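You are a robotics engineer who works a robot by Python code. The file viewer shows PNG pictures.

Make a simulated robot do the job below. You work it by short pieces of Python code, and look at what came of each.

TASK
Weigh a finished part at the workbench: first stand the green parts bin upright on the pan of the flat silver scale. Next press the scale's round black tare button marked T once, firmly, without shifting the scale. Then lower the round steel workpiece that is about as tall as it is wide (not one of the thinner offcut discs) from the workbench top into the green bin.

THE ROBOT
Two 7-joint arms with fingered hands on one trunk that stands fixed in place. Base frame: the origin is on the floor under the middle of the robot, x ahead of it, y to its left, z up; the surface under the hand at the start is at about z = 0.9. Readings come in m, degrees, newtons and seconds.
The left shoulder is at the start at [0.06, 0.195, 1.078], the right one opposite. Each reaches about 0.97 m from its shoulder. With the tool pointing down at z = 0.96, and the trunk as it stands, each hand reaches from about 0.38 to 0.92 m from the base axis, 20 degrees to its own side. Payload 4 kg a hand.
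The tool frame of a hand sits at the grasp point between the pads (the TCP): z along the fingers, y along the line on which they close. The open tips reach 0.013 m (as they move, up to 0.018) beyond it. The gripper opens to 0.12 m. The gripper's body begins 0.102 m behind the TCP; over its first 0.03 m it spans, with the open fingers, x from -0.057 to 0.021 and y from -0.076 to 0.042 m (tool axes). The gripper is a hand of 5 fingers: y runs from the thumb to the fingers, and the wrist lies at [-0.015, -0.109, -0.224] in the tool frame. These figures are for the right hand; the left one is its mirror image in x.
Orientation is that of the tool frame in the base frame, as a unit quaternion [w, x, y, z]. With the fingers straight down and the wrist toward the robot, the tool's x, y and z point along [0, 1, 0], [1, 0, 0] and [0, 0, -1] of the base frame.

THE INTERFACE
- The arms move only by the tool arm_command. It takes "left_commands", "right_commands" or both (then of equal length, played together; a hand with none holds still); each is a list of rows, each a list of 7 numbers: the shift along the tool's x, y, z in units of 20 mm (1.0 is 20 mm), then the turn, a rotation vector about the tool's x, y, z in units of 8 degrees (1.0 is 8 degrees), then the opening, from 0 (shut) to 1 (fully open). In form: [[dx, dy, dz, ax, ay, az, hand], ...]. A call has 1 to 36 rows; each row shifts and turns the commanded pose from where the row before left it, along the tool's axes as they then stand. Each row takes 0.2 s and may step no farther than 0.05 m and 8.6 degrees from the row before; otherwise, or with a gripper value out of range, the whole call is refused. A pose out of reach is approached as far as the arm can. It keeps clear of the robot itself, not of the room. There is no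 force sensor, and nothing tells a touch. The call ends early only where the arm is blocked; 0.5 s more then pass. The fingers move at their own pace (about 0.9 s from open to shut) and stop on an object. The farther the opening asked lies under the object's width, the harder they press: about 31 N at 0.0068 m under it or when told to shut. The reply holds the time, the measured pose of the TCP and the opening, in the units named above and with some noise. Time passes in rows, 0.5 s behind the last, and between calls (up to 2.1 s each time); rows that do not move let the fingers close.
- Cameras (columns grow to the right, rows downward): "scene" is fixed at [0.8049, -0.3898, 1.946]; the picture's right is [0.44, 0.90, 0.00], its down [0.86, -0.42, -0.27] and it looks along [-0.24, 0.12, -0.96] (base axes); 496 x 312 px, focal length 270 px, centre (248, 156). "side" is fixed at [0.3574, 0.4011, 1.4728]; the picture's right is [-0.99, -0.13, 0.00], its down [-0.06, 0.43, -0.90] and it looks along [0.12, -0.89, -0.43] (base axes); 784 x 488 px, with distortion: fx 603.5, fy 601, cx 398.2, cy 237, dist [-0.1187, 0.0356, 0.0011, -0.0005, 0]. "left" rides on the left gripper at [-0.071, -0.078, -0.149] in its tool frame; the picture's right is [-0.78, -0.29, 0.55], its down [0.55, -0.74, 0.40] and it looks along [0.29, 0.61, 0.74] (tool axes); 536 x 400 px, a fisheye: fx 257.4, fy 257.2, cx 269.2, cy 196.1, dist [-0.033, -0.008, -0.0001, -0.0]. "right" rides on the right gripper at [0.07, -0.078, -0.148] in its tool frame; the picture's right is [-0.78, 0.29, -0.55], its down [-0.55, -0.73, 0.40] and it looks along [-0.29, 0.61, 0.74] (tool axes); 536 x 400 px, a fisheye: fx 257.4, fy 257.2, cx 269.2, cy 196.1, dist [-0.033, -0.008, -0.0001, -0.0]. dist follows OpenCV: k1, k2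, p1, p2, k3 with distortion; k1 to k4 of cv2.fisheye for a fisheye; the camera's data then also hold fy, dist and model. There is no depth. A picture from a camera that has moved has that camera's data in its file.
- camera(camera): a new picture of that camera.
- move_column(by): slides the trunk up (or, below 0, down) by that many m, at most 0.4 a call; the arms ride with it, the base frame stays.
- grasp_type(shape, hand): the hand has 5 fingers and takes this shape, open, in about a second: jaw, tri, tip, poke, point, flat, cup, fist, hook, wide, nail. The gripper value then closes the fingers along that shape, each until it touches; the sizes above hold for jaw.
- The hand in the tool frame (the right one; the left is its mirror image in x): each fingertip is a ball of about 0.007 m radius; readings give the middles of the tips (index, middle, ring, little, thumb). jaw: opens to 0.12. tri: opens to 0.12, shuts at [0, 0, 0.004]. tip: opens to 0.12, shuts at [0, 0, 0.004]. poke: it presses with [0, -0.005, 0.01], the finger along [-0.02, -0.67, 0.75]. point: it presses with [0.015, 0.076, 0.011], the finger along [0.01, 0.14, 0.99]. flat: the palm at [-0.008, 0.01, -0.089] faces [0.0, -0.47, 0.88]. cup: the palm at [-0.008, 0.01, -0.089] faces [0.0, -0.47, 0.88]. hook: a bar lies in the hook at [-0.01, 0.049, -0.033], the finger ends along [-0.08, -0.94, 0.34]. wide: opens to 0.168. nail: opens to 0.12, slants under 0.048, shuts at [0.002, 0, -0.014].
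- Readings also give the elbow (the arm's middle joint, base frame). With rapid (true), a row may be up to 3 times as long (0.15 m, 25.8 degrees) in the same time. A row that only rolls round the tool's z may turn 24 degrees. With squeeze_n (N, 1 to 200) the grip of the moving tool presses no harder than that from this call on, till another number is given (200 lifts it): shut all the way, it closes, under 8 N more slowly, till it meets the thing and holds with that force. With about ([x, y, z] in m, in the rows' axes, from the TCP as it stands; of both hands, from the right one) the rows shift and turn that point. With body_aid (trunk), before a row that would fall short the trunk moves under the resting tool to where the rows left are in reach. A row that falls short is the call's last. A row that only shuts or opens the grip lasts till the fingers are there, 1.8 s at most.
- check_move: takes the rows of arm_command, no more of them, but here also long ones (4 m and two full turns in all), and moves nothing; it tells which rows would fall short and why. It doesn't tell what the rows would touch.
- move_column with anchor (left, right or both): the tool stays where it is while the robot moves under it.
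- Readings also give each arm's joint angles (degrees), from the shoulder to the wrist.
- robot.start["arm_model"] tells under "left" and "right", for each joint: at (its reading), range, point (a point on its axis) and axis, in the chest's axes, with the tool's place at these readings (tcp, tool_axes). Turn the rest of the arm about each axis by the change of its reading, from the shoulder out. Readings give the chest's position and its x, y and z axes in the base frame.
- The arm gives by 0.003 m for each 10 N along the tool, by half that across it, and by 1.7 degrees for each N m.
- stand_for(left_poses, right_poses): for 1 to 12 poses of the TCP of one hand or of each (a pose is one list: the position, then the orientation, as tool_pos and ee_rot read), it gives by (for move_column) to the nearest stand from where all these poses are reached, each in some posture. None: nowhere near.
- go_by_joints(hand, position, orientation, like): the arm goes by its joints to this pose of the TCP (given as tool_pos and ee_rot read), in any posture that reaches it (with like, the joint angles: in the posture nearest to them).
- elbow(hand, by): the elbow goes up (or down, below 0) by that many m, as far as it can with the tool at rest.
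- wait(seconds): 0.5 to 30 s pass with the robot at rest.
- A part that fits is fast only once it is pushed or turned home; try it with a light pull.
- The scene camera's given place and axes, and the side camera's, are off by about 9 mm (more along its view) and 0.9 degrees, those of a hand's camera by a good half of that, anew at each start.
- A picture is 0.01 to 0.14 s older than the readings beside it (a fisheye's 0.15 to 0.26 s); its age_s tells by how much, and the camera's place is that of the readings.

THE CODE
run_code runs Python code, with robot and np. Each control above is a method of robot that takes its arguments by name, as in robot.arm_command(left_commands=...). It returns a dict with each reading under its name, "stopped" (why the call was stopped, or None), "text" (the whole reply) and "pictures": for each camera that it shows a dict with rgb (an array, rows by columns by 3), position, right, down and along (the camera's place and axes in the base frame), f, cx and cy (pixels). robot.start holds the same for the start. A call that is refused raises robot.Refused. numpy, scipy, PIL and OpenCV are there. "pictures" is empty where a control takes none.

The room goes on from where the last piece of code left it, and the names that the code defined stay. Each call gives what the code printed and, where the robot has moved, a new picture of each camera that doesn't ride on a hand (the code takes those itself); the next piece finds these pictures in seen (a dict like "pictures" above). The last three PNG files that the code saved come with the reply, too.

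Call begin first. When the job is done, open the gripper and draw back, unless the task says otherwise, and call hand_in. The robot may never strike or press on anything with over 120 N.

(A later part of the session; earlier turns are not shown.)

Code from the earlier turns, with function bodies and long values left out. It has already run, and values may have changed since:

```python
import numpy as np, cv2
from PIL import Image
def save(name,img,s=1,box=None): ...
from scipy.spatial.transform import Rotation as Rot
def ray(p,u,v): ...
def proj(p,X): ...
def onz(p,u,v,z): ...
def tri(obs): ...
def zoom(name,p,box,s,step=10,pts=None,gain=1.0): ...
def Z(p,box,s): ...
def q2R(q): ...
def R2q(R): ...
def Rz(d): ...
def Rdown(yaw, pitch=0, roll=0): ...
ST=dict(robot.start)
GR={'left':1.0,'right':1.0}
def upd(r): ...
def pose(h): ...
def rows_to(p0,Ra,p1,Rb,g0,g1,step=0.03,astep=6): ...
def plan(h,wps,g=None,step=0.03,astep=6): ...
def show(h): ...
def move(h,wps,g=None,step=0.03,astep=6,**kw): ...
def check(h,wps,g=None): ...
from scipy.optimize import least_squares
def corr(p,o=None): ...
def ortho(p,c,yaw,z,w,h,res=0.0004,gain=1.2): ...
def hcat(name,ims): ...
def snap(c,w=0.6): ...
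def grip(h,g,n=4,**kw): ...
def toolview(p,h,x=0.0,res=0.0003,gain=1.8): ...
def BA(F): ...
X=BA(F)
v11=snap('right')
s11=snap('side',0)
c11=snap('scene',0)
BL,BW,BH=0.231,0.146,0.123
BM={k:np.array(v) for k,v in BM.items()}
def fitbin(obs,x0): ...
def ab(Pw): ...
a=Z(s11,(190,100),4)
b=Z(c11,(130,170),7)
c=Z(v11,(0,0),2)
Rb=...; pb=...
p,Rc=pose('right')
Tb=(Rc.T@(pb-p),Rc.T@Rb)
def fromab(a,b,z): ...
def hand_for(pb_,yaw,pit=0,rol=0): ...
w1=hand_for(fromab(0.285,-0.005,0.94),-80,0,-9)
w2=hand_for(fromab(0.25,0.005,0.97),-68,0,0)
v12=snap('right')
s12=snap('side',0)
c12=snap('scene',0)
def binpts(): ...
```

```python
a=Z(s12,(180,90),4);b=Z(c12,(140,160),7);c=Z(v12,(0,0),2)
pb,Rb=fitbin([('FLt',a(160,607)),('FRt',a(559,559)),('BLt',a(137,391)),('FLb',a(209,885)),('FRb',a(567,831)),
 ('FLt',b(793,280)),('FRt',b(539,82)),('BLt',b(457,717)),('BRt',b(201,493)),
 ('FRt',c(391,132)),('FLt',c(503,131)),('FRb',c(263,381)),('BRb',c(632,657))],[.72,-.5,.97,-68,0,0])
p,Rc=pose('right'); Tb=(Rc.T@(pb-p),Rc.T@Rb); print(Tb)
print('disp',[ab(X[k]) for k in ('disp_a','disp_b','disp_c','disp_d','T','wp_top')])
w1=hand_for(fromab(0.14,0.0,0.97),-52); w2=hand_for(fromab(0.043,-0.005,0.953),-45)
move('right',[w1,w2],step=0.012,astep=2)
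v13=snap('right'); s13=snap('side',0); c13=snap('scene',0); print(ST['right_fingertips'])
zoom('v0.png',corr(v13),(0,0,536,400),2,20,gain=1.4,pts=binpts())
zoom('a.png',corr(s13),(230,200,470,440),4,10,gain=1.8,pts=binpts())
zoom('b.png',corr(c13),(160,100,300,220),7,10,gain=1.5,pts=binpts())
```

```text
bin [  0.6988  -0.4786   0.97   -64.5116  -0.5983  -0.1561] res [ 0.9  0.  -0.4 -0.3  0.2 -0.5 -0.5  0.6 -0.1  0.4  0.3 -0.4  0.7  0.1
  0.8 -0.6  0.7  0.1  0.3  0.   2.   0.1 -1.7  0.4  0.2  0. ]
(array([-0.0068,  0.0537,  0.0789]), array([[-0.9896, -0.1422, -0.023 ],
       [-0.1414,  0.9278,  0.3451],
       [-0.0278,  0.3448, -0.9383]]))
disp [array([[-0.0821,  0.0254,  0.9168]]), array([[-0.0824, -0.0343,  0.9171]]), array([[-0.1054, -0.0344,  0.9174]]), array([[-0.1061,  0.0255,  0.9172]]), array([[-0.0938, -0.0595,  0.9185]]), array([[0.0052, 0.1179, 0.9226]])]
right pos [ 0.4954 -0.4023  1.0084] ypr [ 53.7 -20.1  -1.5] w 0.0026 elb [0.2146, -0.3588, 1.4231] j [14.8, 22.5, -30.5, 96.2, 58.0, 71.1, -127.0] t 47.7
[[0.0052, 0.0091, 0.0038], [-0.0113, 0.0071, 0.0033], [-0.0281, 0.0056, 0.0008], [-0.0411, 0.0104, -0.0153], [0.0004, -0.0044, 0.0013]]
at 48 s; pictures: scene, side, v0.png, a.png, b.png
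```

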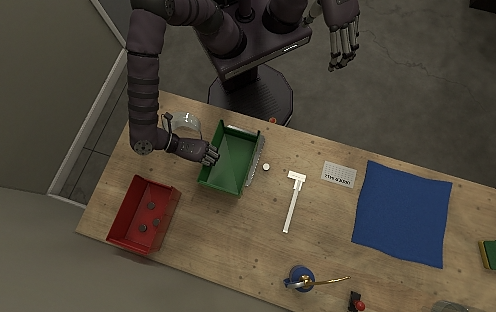

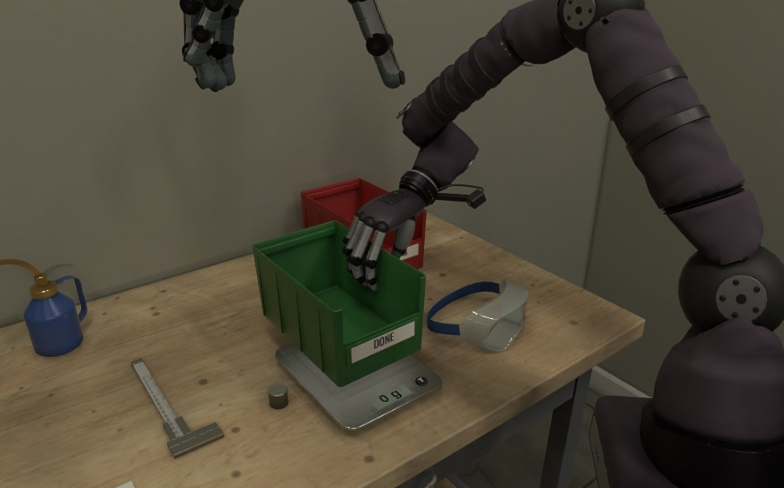

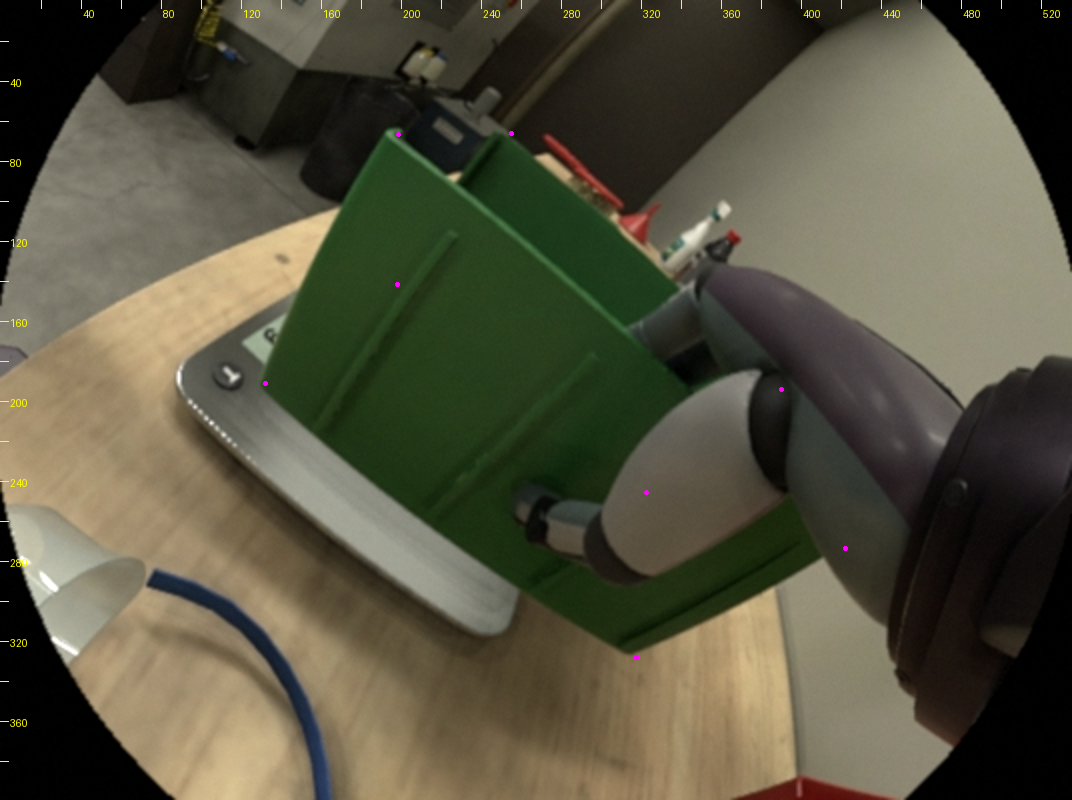

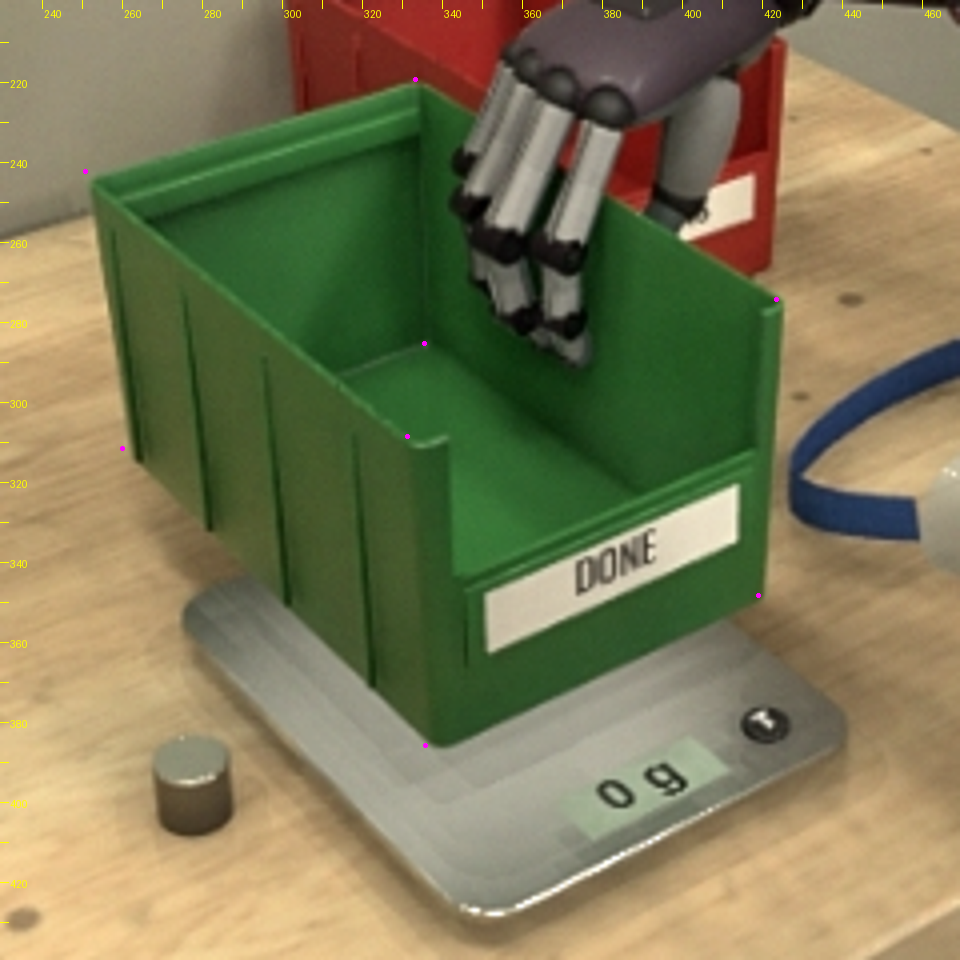

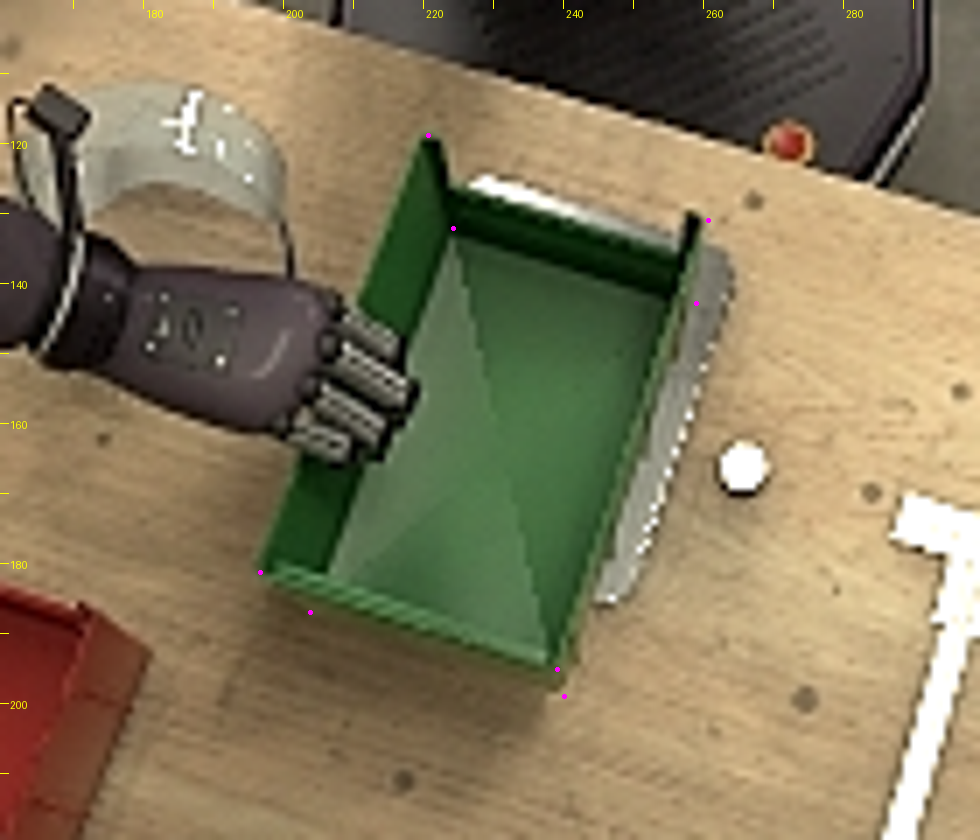

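```python
a=Z(s13,(230,200),4);b=Z(c13,(160,100),7);c=Z(v13,(0,0),2)
pb,Rb=fitbin([('FLt',a(414,446)),('FRt',a(784,303)),('BLt',a(90,179)),('BRt',a(420,83)),('FLb',a(434,747)),('FRb',a(765,597)),
 ('FLt',b(704,217)),('FRt',b(424,131)),('BLt',b(556,674)),('BRt',b(257,571)),
 ('FRt',c(388,130)),('FLt',c(503,132)),('FRb',c(263,384)),('BRb',c(632,655))],[.55,-.34,.95,-45,0,0])
p,Rc=pose('right'); Tb=(Rc.T@(pb-p),Rc.T@Rb); print(Tb, ab(pb))
w=hand_for(fromab(0.0425,-0.0045,0.930),-45);w2=hand_for(fromab(0.0425,-0.0045,0.923),-45)
move('right',[w,w2],step=0.005,astep=1)
v14=snap('right'); s14=snap('side',0); c14=snap('scene',0); print(ST['right_fingertips'])
zoom('v0.png',corr(v14),(0,0,536,400),2,20,gain=1.4,pts=binpts())
zoom('a.png',corr(s14),(230,200,470,440),4,10,gain=1.8,pts=binpts())
```

```text
bin [  0.5458  -0.344    0.9521 -44.8119  -0.2718  -0.3222] res [ 0.6 -0.4 -0.2  0.3 -0.1 -0.5 -0.2 -0.2  0.1  1.3  0.3  0.5  0.6 -0.3
  0.6 -0.   0.5 -1.6  0.8 -0.6  0.8  1.2  0.9 -0.2 -2.2 -0.5  0.6  0.8]
(array([-0.0039,  0.0527,  0.0794]), array([[-0.9901, -0.1387, -0.0212],
       [-0.1373,  0.9266,  0.3501],
       [-0.0289,  0.3495, -0.9365]])) [[ 0.0423 -0.0058  0.9521]]
right pos [ 0.4956 -0.4018  0.9785] ypr [ 53.2 -20.5  -1.4] w 0.0027 elb [0.2332, -0.3637, 1.4059] j [15.6, 26.4, -32.0, 96.2, 61.4, 71.2, -131.4] t 50.2
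[[0.0052, 0.0091, 0.0038], [-0.0113, 0.0071, 0.0033], [-0.0281, 0.0056, 0.0008], [-0.0411, 0.0104, -0.0153], [0.0004, -0.0044, 0.0013]]
at 51 s; pictures: scene, side, v0.png, a.png
```

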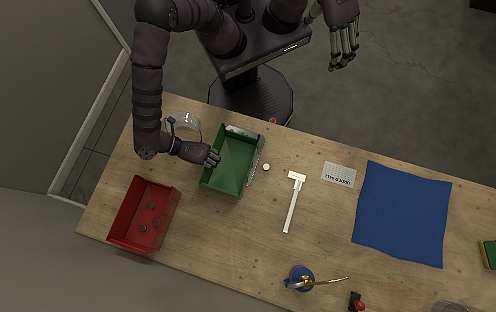

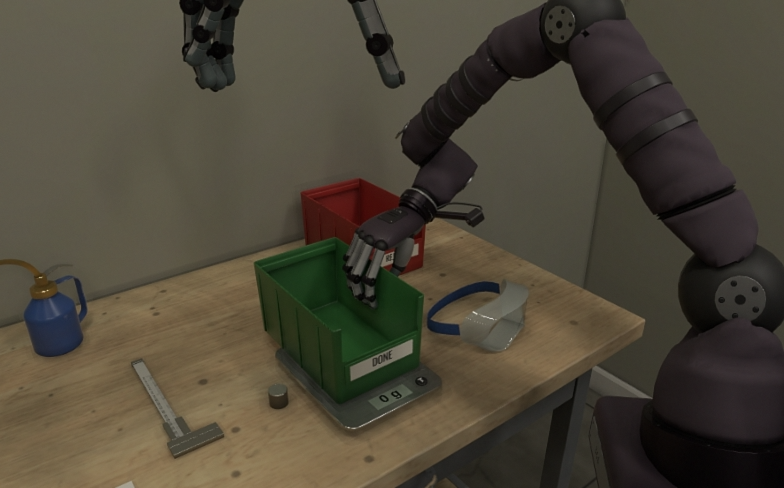

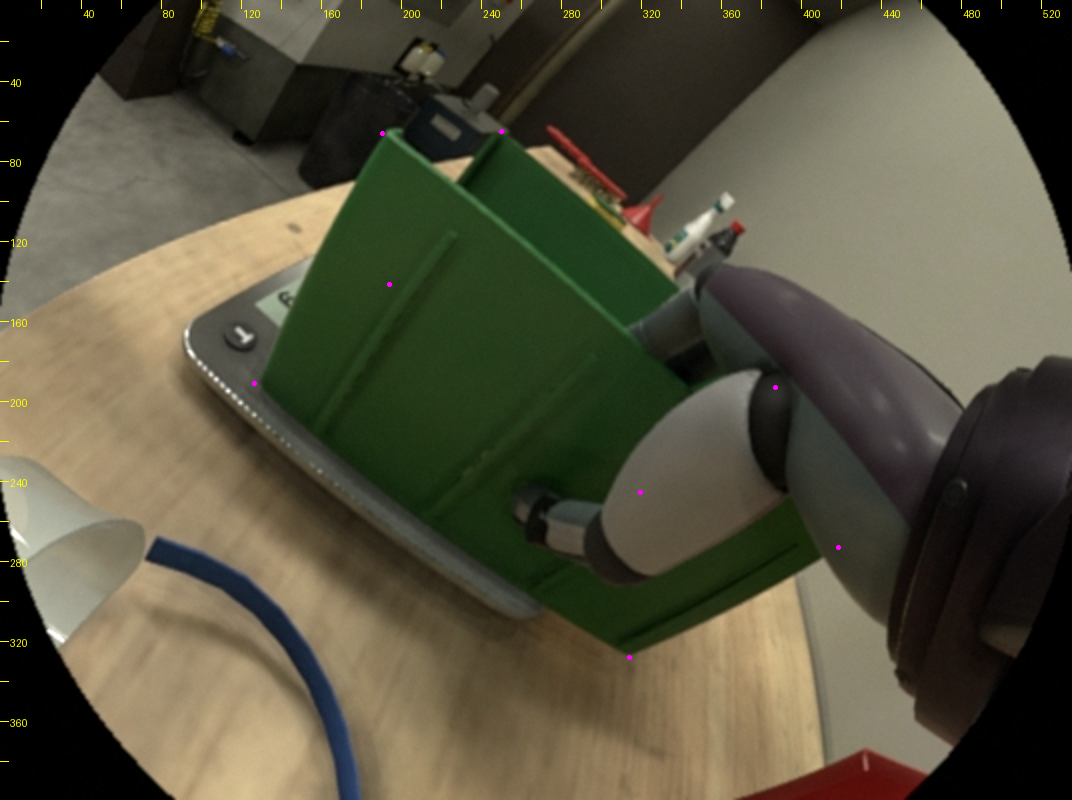

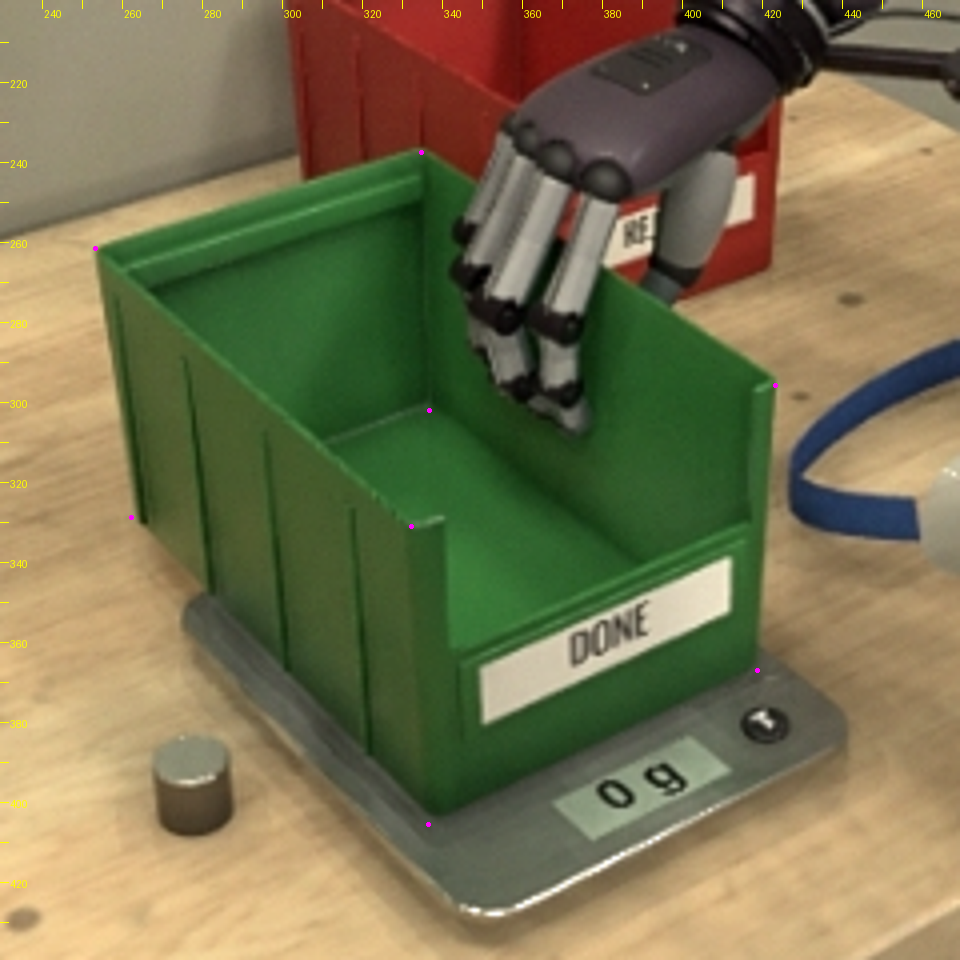

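```python
def rel(h,d,n=1,**kw):
    p,Rc=pose(h); dd=Rc.T@np.array(d,float)/n/0.02
    r=upd(robot.arm_command(**{h+'_commands':[[*map(float,dd),0,0,0,GR[h]]]*n},**kw))
    if r['stopped']: print('STOPPED',r['stopped'])
    show(h); return r
def dispim(s):
    return Image.fromarray(np.clip(s['rgb']*1.6,0,255).astype(np.uint8)).crop((325,350,445,430)).resize((480,320),Image.BICUBIC)
ims=[]
for i in range(3):
    rel('right',[0.0007 if i==0 else 0,0.0007 if i==0 else 0,-0.002],2); s=snap('side',0.5); ims.append(dispim(s))
hcat('a.png',ims)
v15=snap('right',0); zoom('v0.png',corr(v15),(0,0,536,400),2,20,gain=1.4,pts=binpts())
```

```text
right pos [ 0.4968 -0.4016  0.9738] ypr [ 53.2 -20.5  -1.4] w 0.0027 elb [0.2355, -0.3648, 1.4057] j [15.7, 26.8, -31.8, 96.1, 61.7, 71.0, -131.6] t 51.5
right pos [ 0.4964 -0.4016  0.9733] ypr [ 53.2 -20.5  -1.4] w 0.0027 elb [0.2351, -0.366, 1.4063] j [15.8, 26.9, -31.8, 96.2, 61.8, 71.1, -131.8] t 52.5
right pos [ 0.4966 -0.4023  0.9736] ypr [ 53.4 -20.6  -1.6] w 0.0028 elb [0.2378, -0.3654, 1.4073] j [16.0, 27.1, -31.7, 95.9, 61.8, 71.2, -131.9] t 53.6
at 54 s; pictures: scene, side, a.png, v0.png
```

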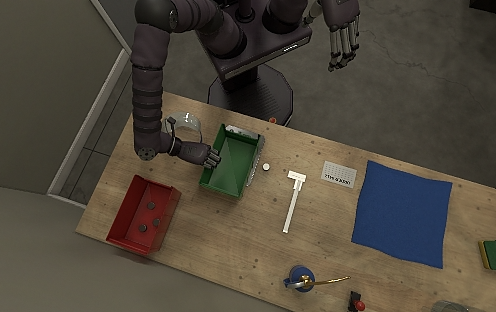

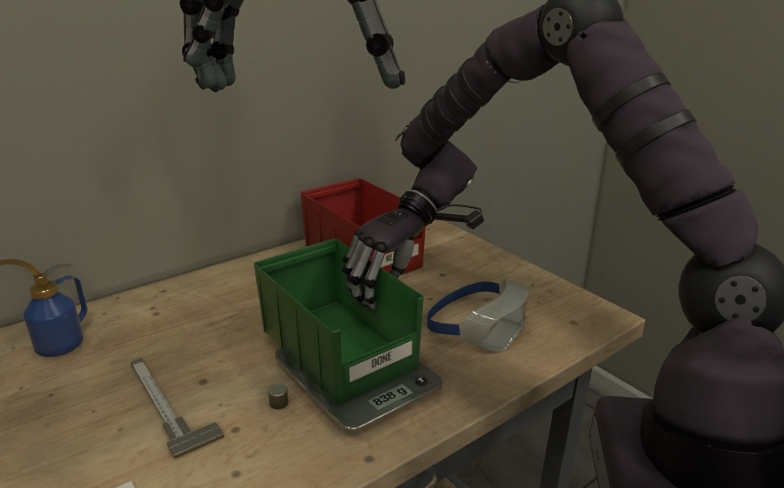

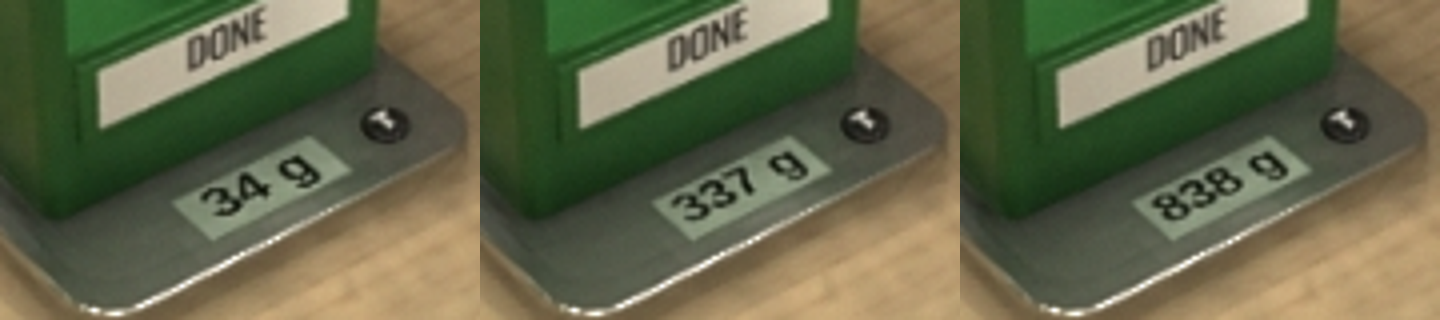

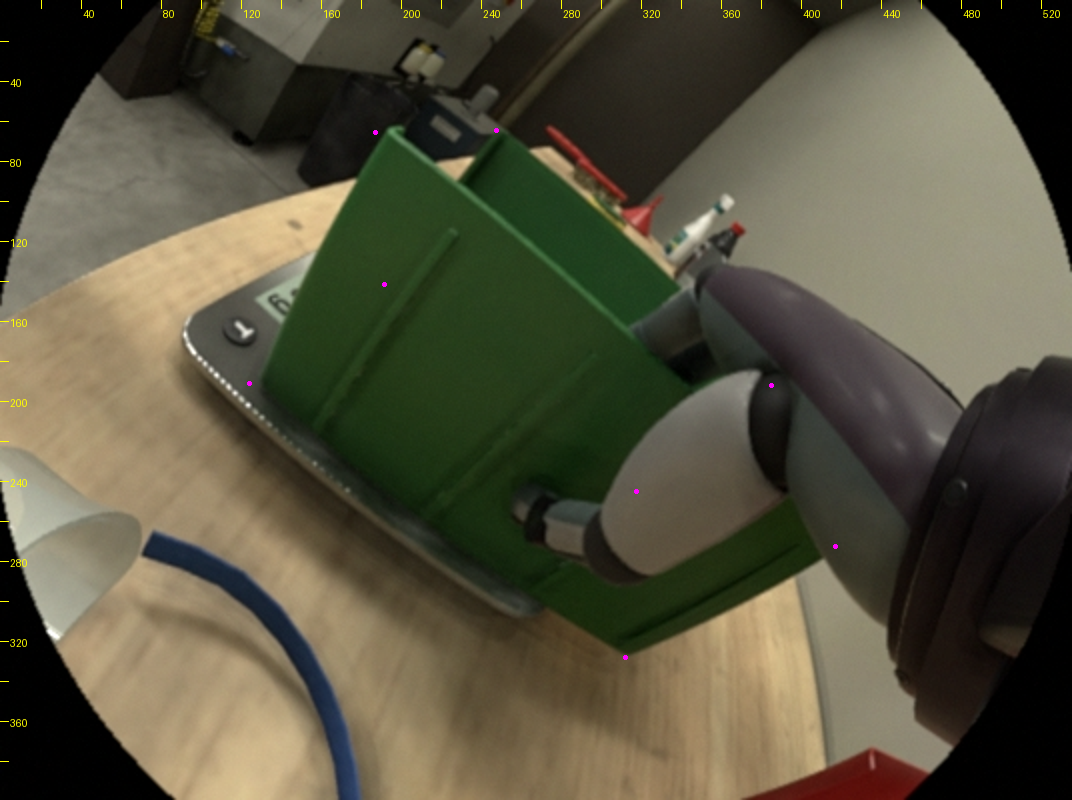

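```python
rel('right',[0,0,0.002],2)
rows=[[0,0,0,0,0,0,g] for g in (0.03,0.06,0.1,0.15,0.22,0.3,0.38,0.38)]
r=upd(robot.arm_command(right_commands=rows)); GR['right']=0.38; print(r['stopped']); show('right'); print(ST['right_fingertips'])
v16=snap('right'); s16=snap('side',0)
zoom('v0.png',corr(v16),(0,0,536,400),2,20,gain=1.4)
zoom('a.png',corr(s16),(230,200,470,440),4,10,gain=1.8)
```

```text
right pos [ 0.4965 -0.4023  0.9737] ypr [ 53.5 -20.4  -1.6] w 0.0028 elb [0.2371, -0.3681, 1.4028] j [16.0, 27.0, -31.7, 96.0, 61.8, 71.2, -131.9] t 54.6
None
right pos [ 0.4975 -0.4013  0.9729] ypr [ 53.3 -20.4  -1.5] w 0.0438 elb [0.2371, -0.3681, 1.4028] j [16.0, 27.0, -31.6, 96.2, 61.8, 71.0, -132.0] t 57.6
[[0.0062, 0.0289, 0.0045], [-0.0107, 0.0304, 0.0057], [-0.0279, 0.0312, 0.0013], [-0.042, 0.0332, -0.0146], [0.0004, -0.0296, 0.0033]]
at 58 s; pictures: scene, side, v0.png, a.png
```

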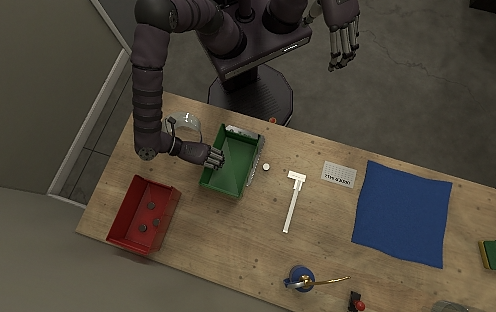

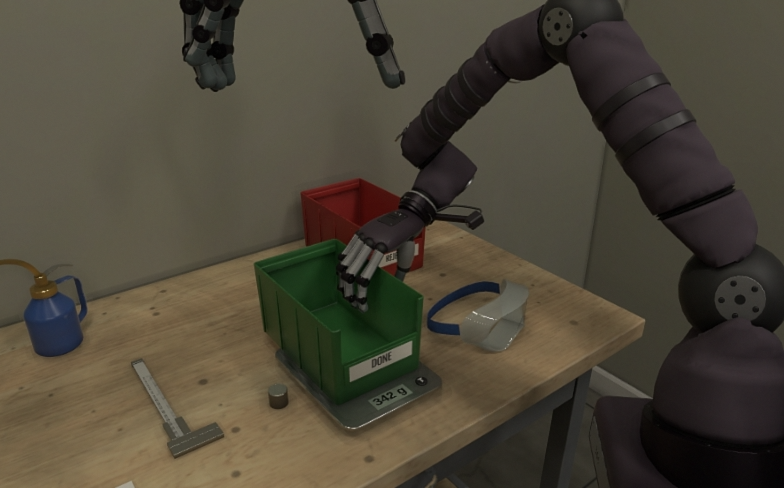

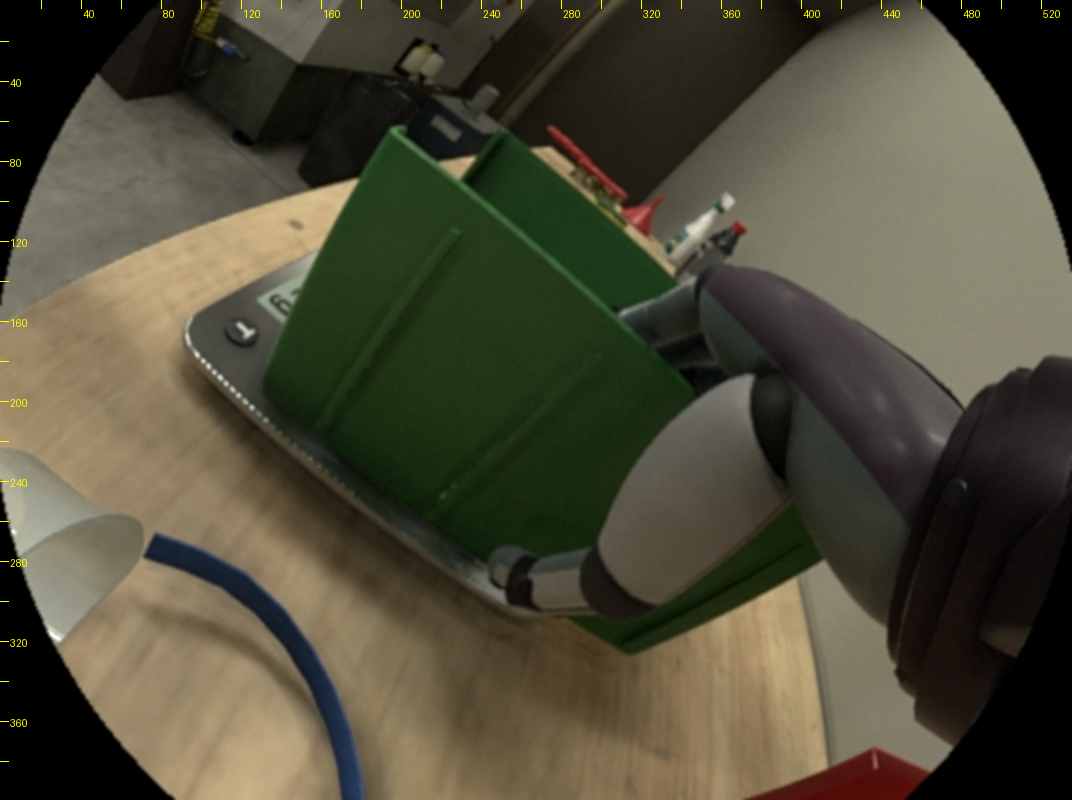

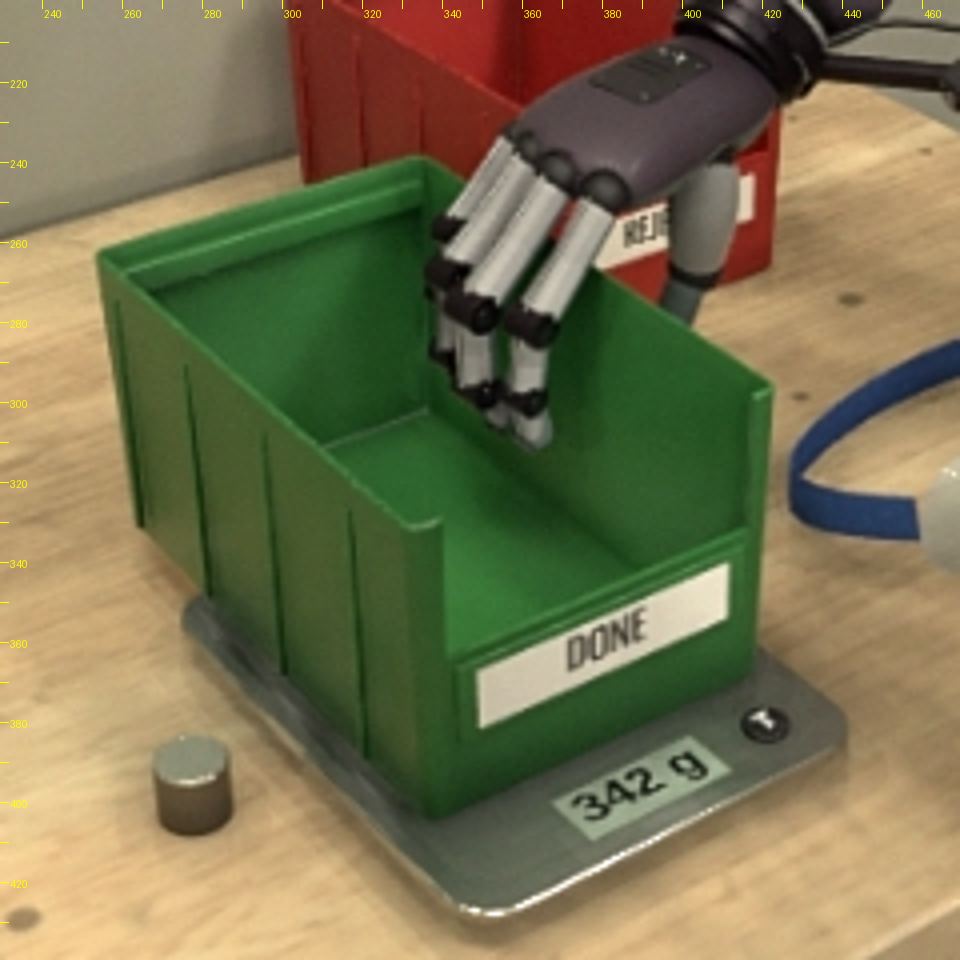

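```python
rel('right',[0.002,0.002,0.015],3)
s=snap('side'); i1=dispim(s)
rel('right',[0,0,0.115],10)
s17=snap('side'); v17=snap('right',0); c17=snap('scene',0)
hcat('a.png',[i1,dispim(s17)])
zoom('v0.png',corr(v17),(0,0,400,400),3,20,gain=1.4)
```

```text
right pos [ 0.4982 -0.4002  0.9871] ypr [ 53.3 -20.4  -1.5] w 0.0438 elb [0.2303, -0.3607, 1.4094] j [14.8, 25.2, -31.7, 96.2, 60.7, 71.0, -129.8] t 59.3
right pos [ 0.4987 -0.4     1.1045] ypr [ 53.3 -20.4  -1.5] w 0.0438 elb [0.1673, -0.3422, 1.4532] j [7.8, 12.6, -31.7, 93.5, 51.4, 73.3, -112.9] t 62.3
at 63 s; pictures: scene, side, a.png, v0.png
```

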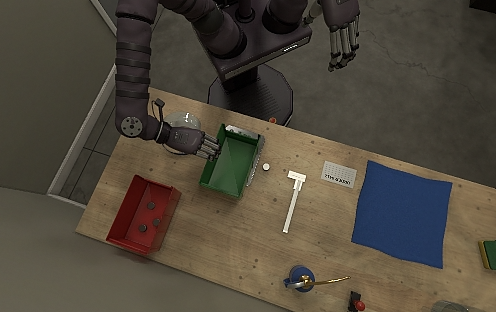

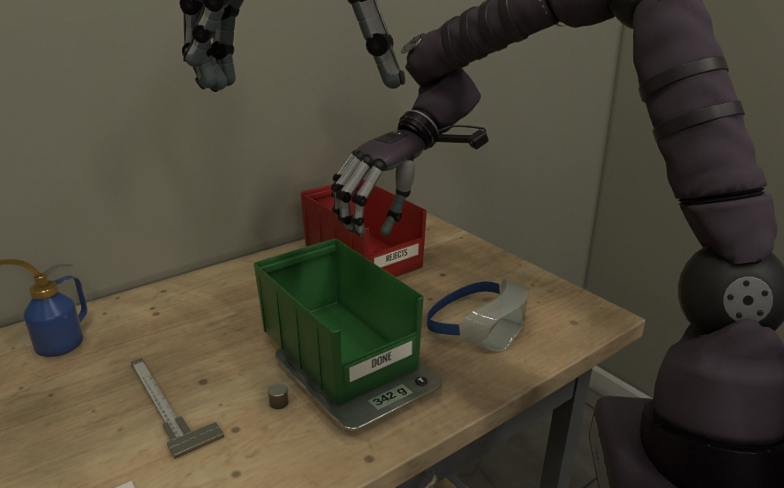

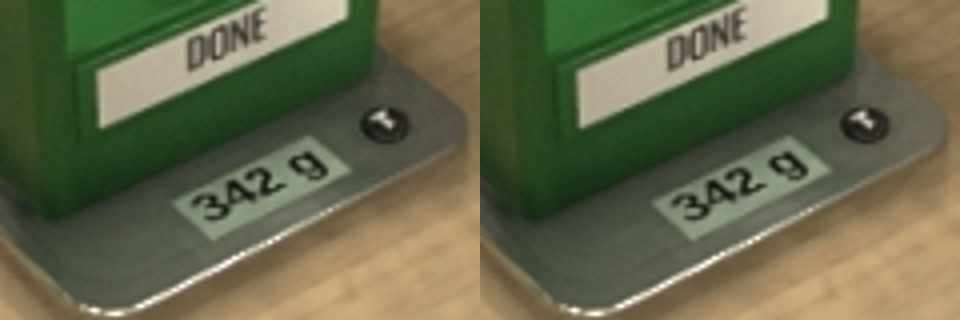

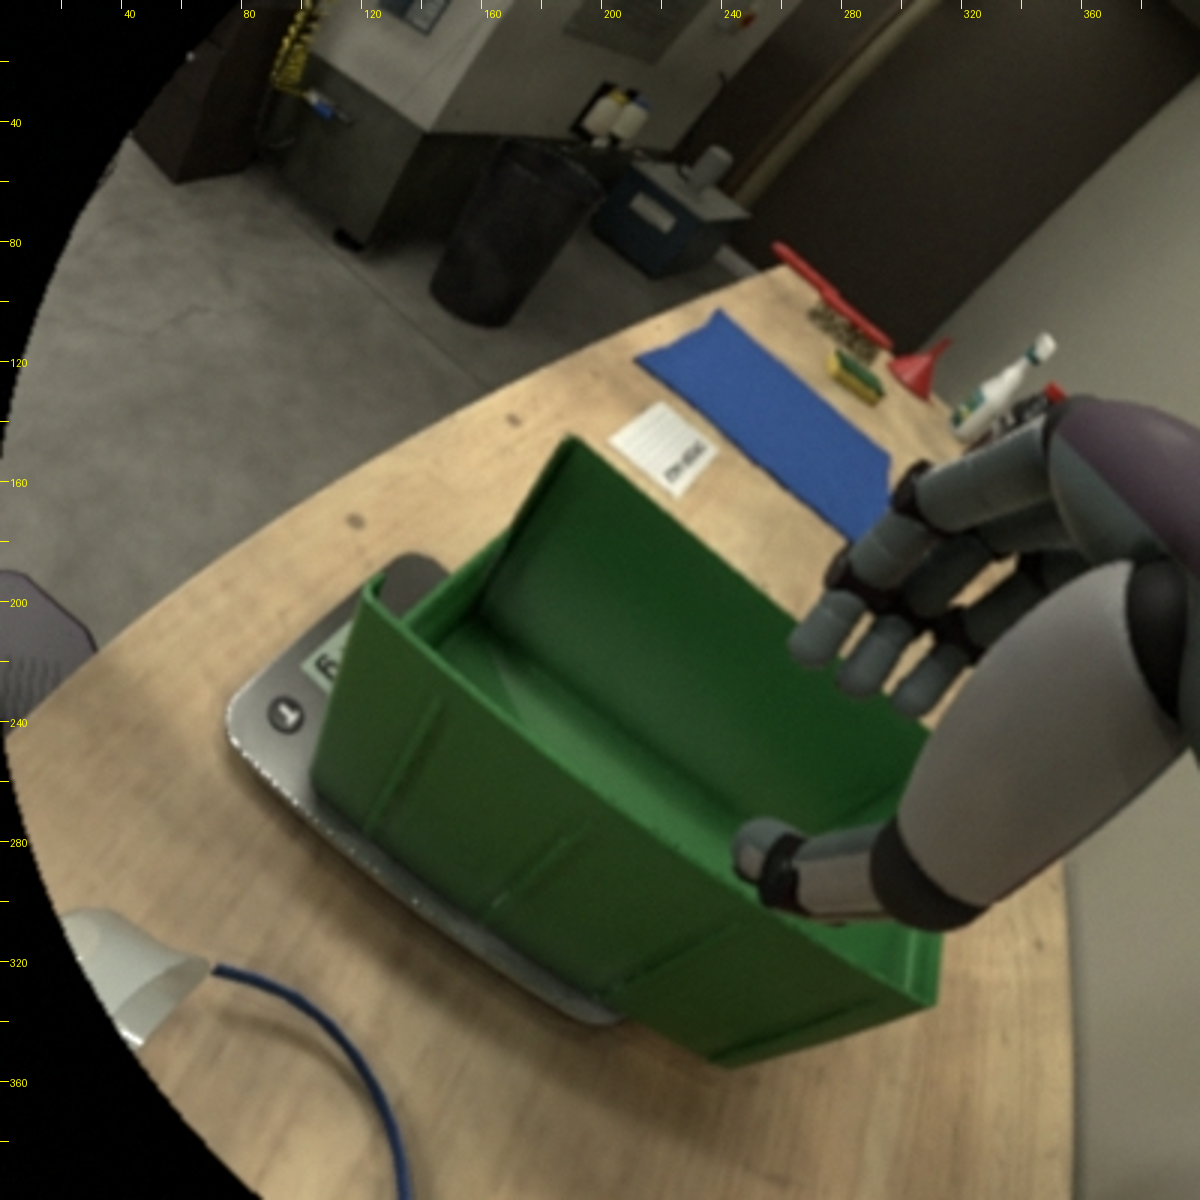

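```python
move('right',[((0.46,-0.46,1.18),Rdown(30,-10)),((0.40,-0.53,1.25),Rdown(0))])
Tw=X['T'].copy()
for h,sx in (('left',-1),('right',1)):
    for yaw in (0,-20,-45,-70,-90):
        Rh=Rdown(yaw,-5); pt=Tw-Rh@np.array([0.015*sx,0.076,0.011])
        rows=plan(h,[(pt+[-0.02,0.02,0.2],Rh),(pt,Rh)],None,0.045,8)
        print(h,yaw,robot.check_move(**{h+'_commands':rows})['text'].split('\n')[0])
```

```text
right pos [ 0.4011 -0.5301  1.2498] ypr [-0.2 -0.2  0.3] w 0.0441 elb [0.0098, -0.32, 1.4761] j [10.1, -14.0, -16.4, 96.9, -2.1, 55.0, -33.4] t 65.5
left 0 every row is in reach
left -20 every row is in reach
left -45 every row is in reach
left -70 every row is in reach
left -90 every row is in reach
right 0 right hand would fall short: row 9, 10, 11, 12 (row 9: joint 4 at its end (1 is at the shoulder); short by 0.025 m and 0.0 degrees; the last pose is in reach with the trunk moved by -0.15 m; with body_aid the robot looks for a place from which the rows are in reach)
right -20 right hand would fall short: row 9, 10, 11, 12, 13 (row 9: joint 2, 4 at its end (1 is at the shoulder); short by 0.028 m and 0.0 degrees; the last pose is in reach with the trunk moved by -0.2 m; with body_aid the robot looks for a place from which the rows are in reach)
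right -45 right hand would fall short: row 7, 8, 11, 12, 13 (row 7: the arm would meet the robot's body; short by 0.009 m and 1.0 degrees; the last pose is in reach with the trunk moved by -0.15 m; with body_aid the robot looks for a place from which the rows are in reach)
right -70 right hand would fall short: row 8, 9, 10, 11, 12, 13, 14 (row 8: the arm would meet the robot's body; short by 0.038 m and 8.0 degrees; another posture of the arm reaches the last pose; with body_aid the robot looks for a place from which the rows are in reach)
right -90 every row is in reach
at 65 s; pictures: scene, side
```

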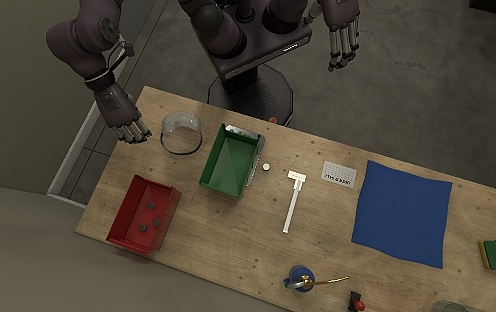

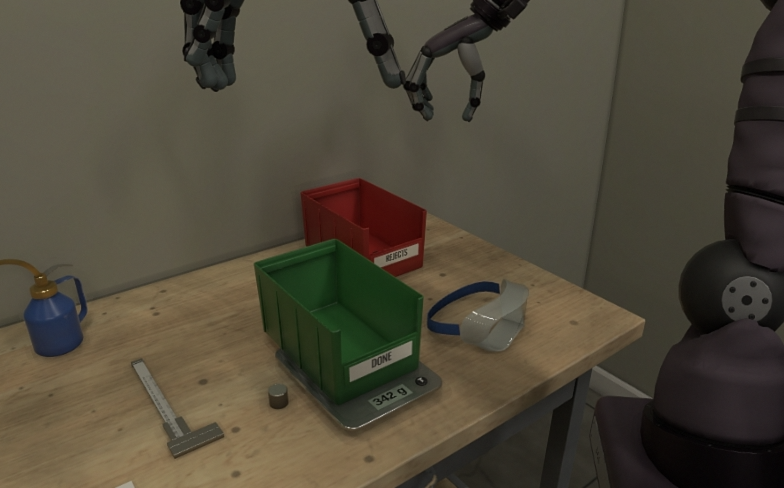

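```python
move('left',[((0.50,-0.08,1.13),Rdown(-30))])
l1=snap('left')
r=upd(robot.grasp_type(shape='point',hand='left')); print(ST['left_fingertips'],ST['left_grip_width'])
move('left',[((0.36,-0.19,1.07),Rdown(-45,-5))])
l2=snap('left'); s18=snap('side',0); print(ST['left_fingertips'])
zoom('v0.png',corr(l1),(136,0,536,400),3,20,gain=1.2)
zoom('v1.png',corr(l2),(136,0,536,400),3,20,gain=1.2,pts=list(l2['tips'])+[Tw])
zoom('a.png',corr(s18),(280,150,560,440),4,10,gain=1.8,pts=list(l2['tips'])+[Tw])
```

```text
left pos [ 0.5007 -0.0793  1.1336] ypr [-29.8  -0.1  -0.1] w 0.1197 elb [0.1735, 0.2415, 1.4815] j [-27.3, 16.4, 16.2, 121.9, -57.5, 29.5, 54.5] t 68.6
[[-0.0137, 0.0762, 0.0038], [0.0085, -0.0122, -0.0637], [0.0242, -0.0141, -0.0712], [0.0372, -0.0132, -0.0729], [-0.0199, 0.0489, -0.0298]] 0.0
left pos [ 0.3578 -0.1896  1.069 ] ypr [-44.8  -4.8  -0.4] w 0.1141 elb [0.1759, 0.2021, 1.4822] j [-39.8, 20.1, 13.8, 138.2, -105.1, 19.9, 102.9] t 72.7
[[-0.0139, 0.0754, 0.004], [0.009, -0.0112, -0.0688], [0.0245, -0.0132, -0.0749], [0.0372, -0.0122, -0.0799], [-0.0187, 0.0471, -0.0313]]
at 73 s; pictures: scene, side, v0.png, v1.png, a.png
```

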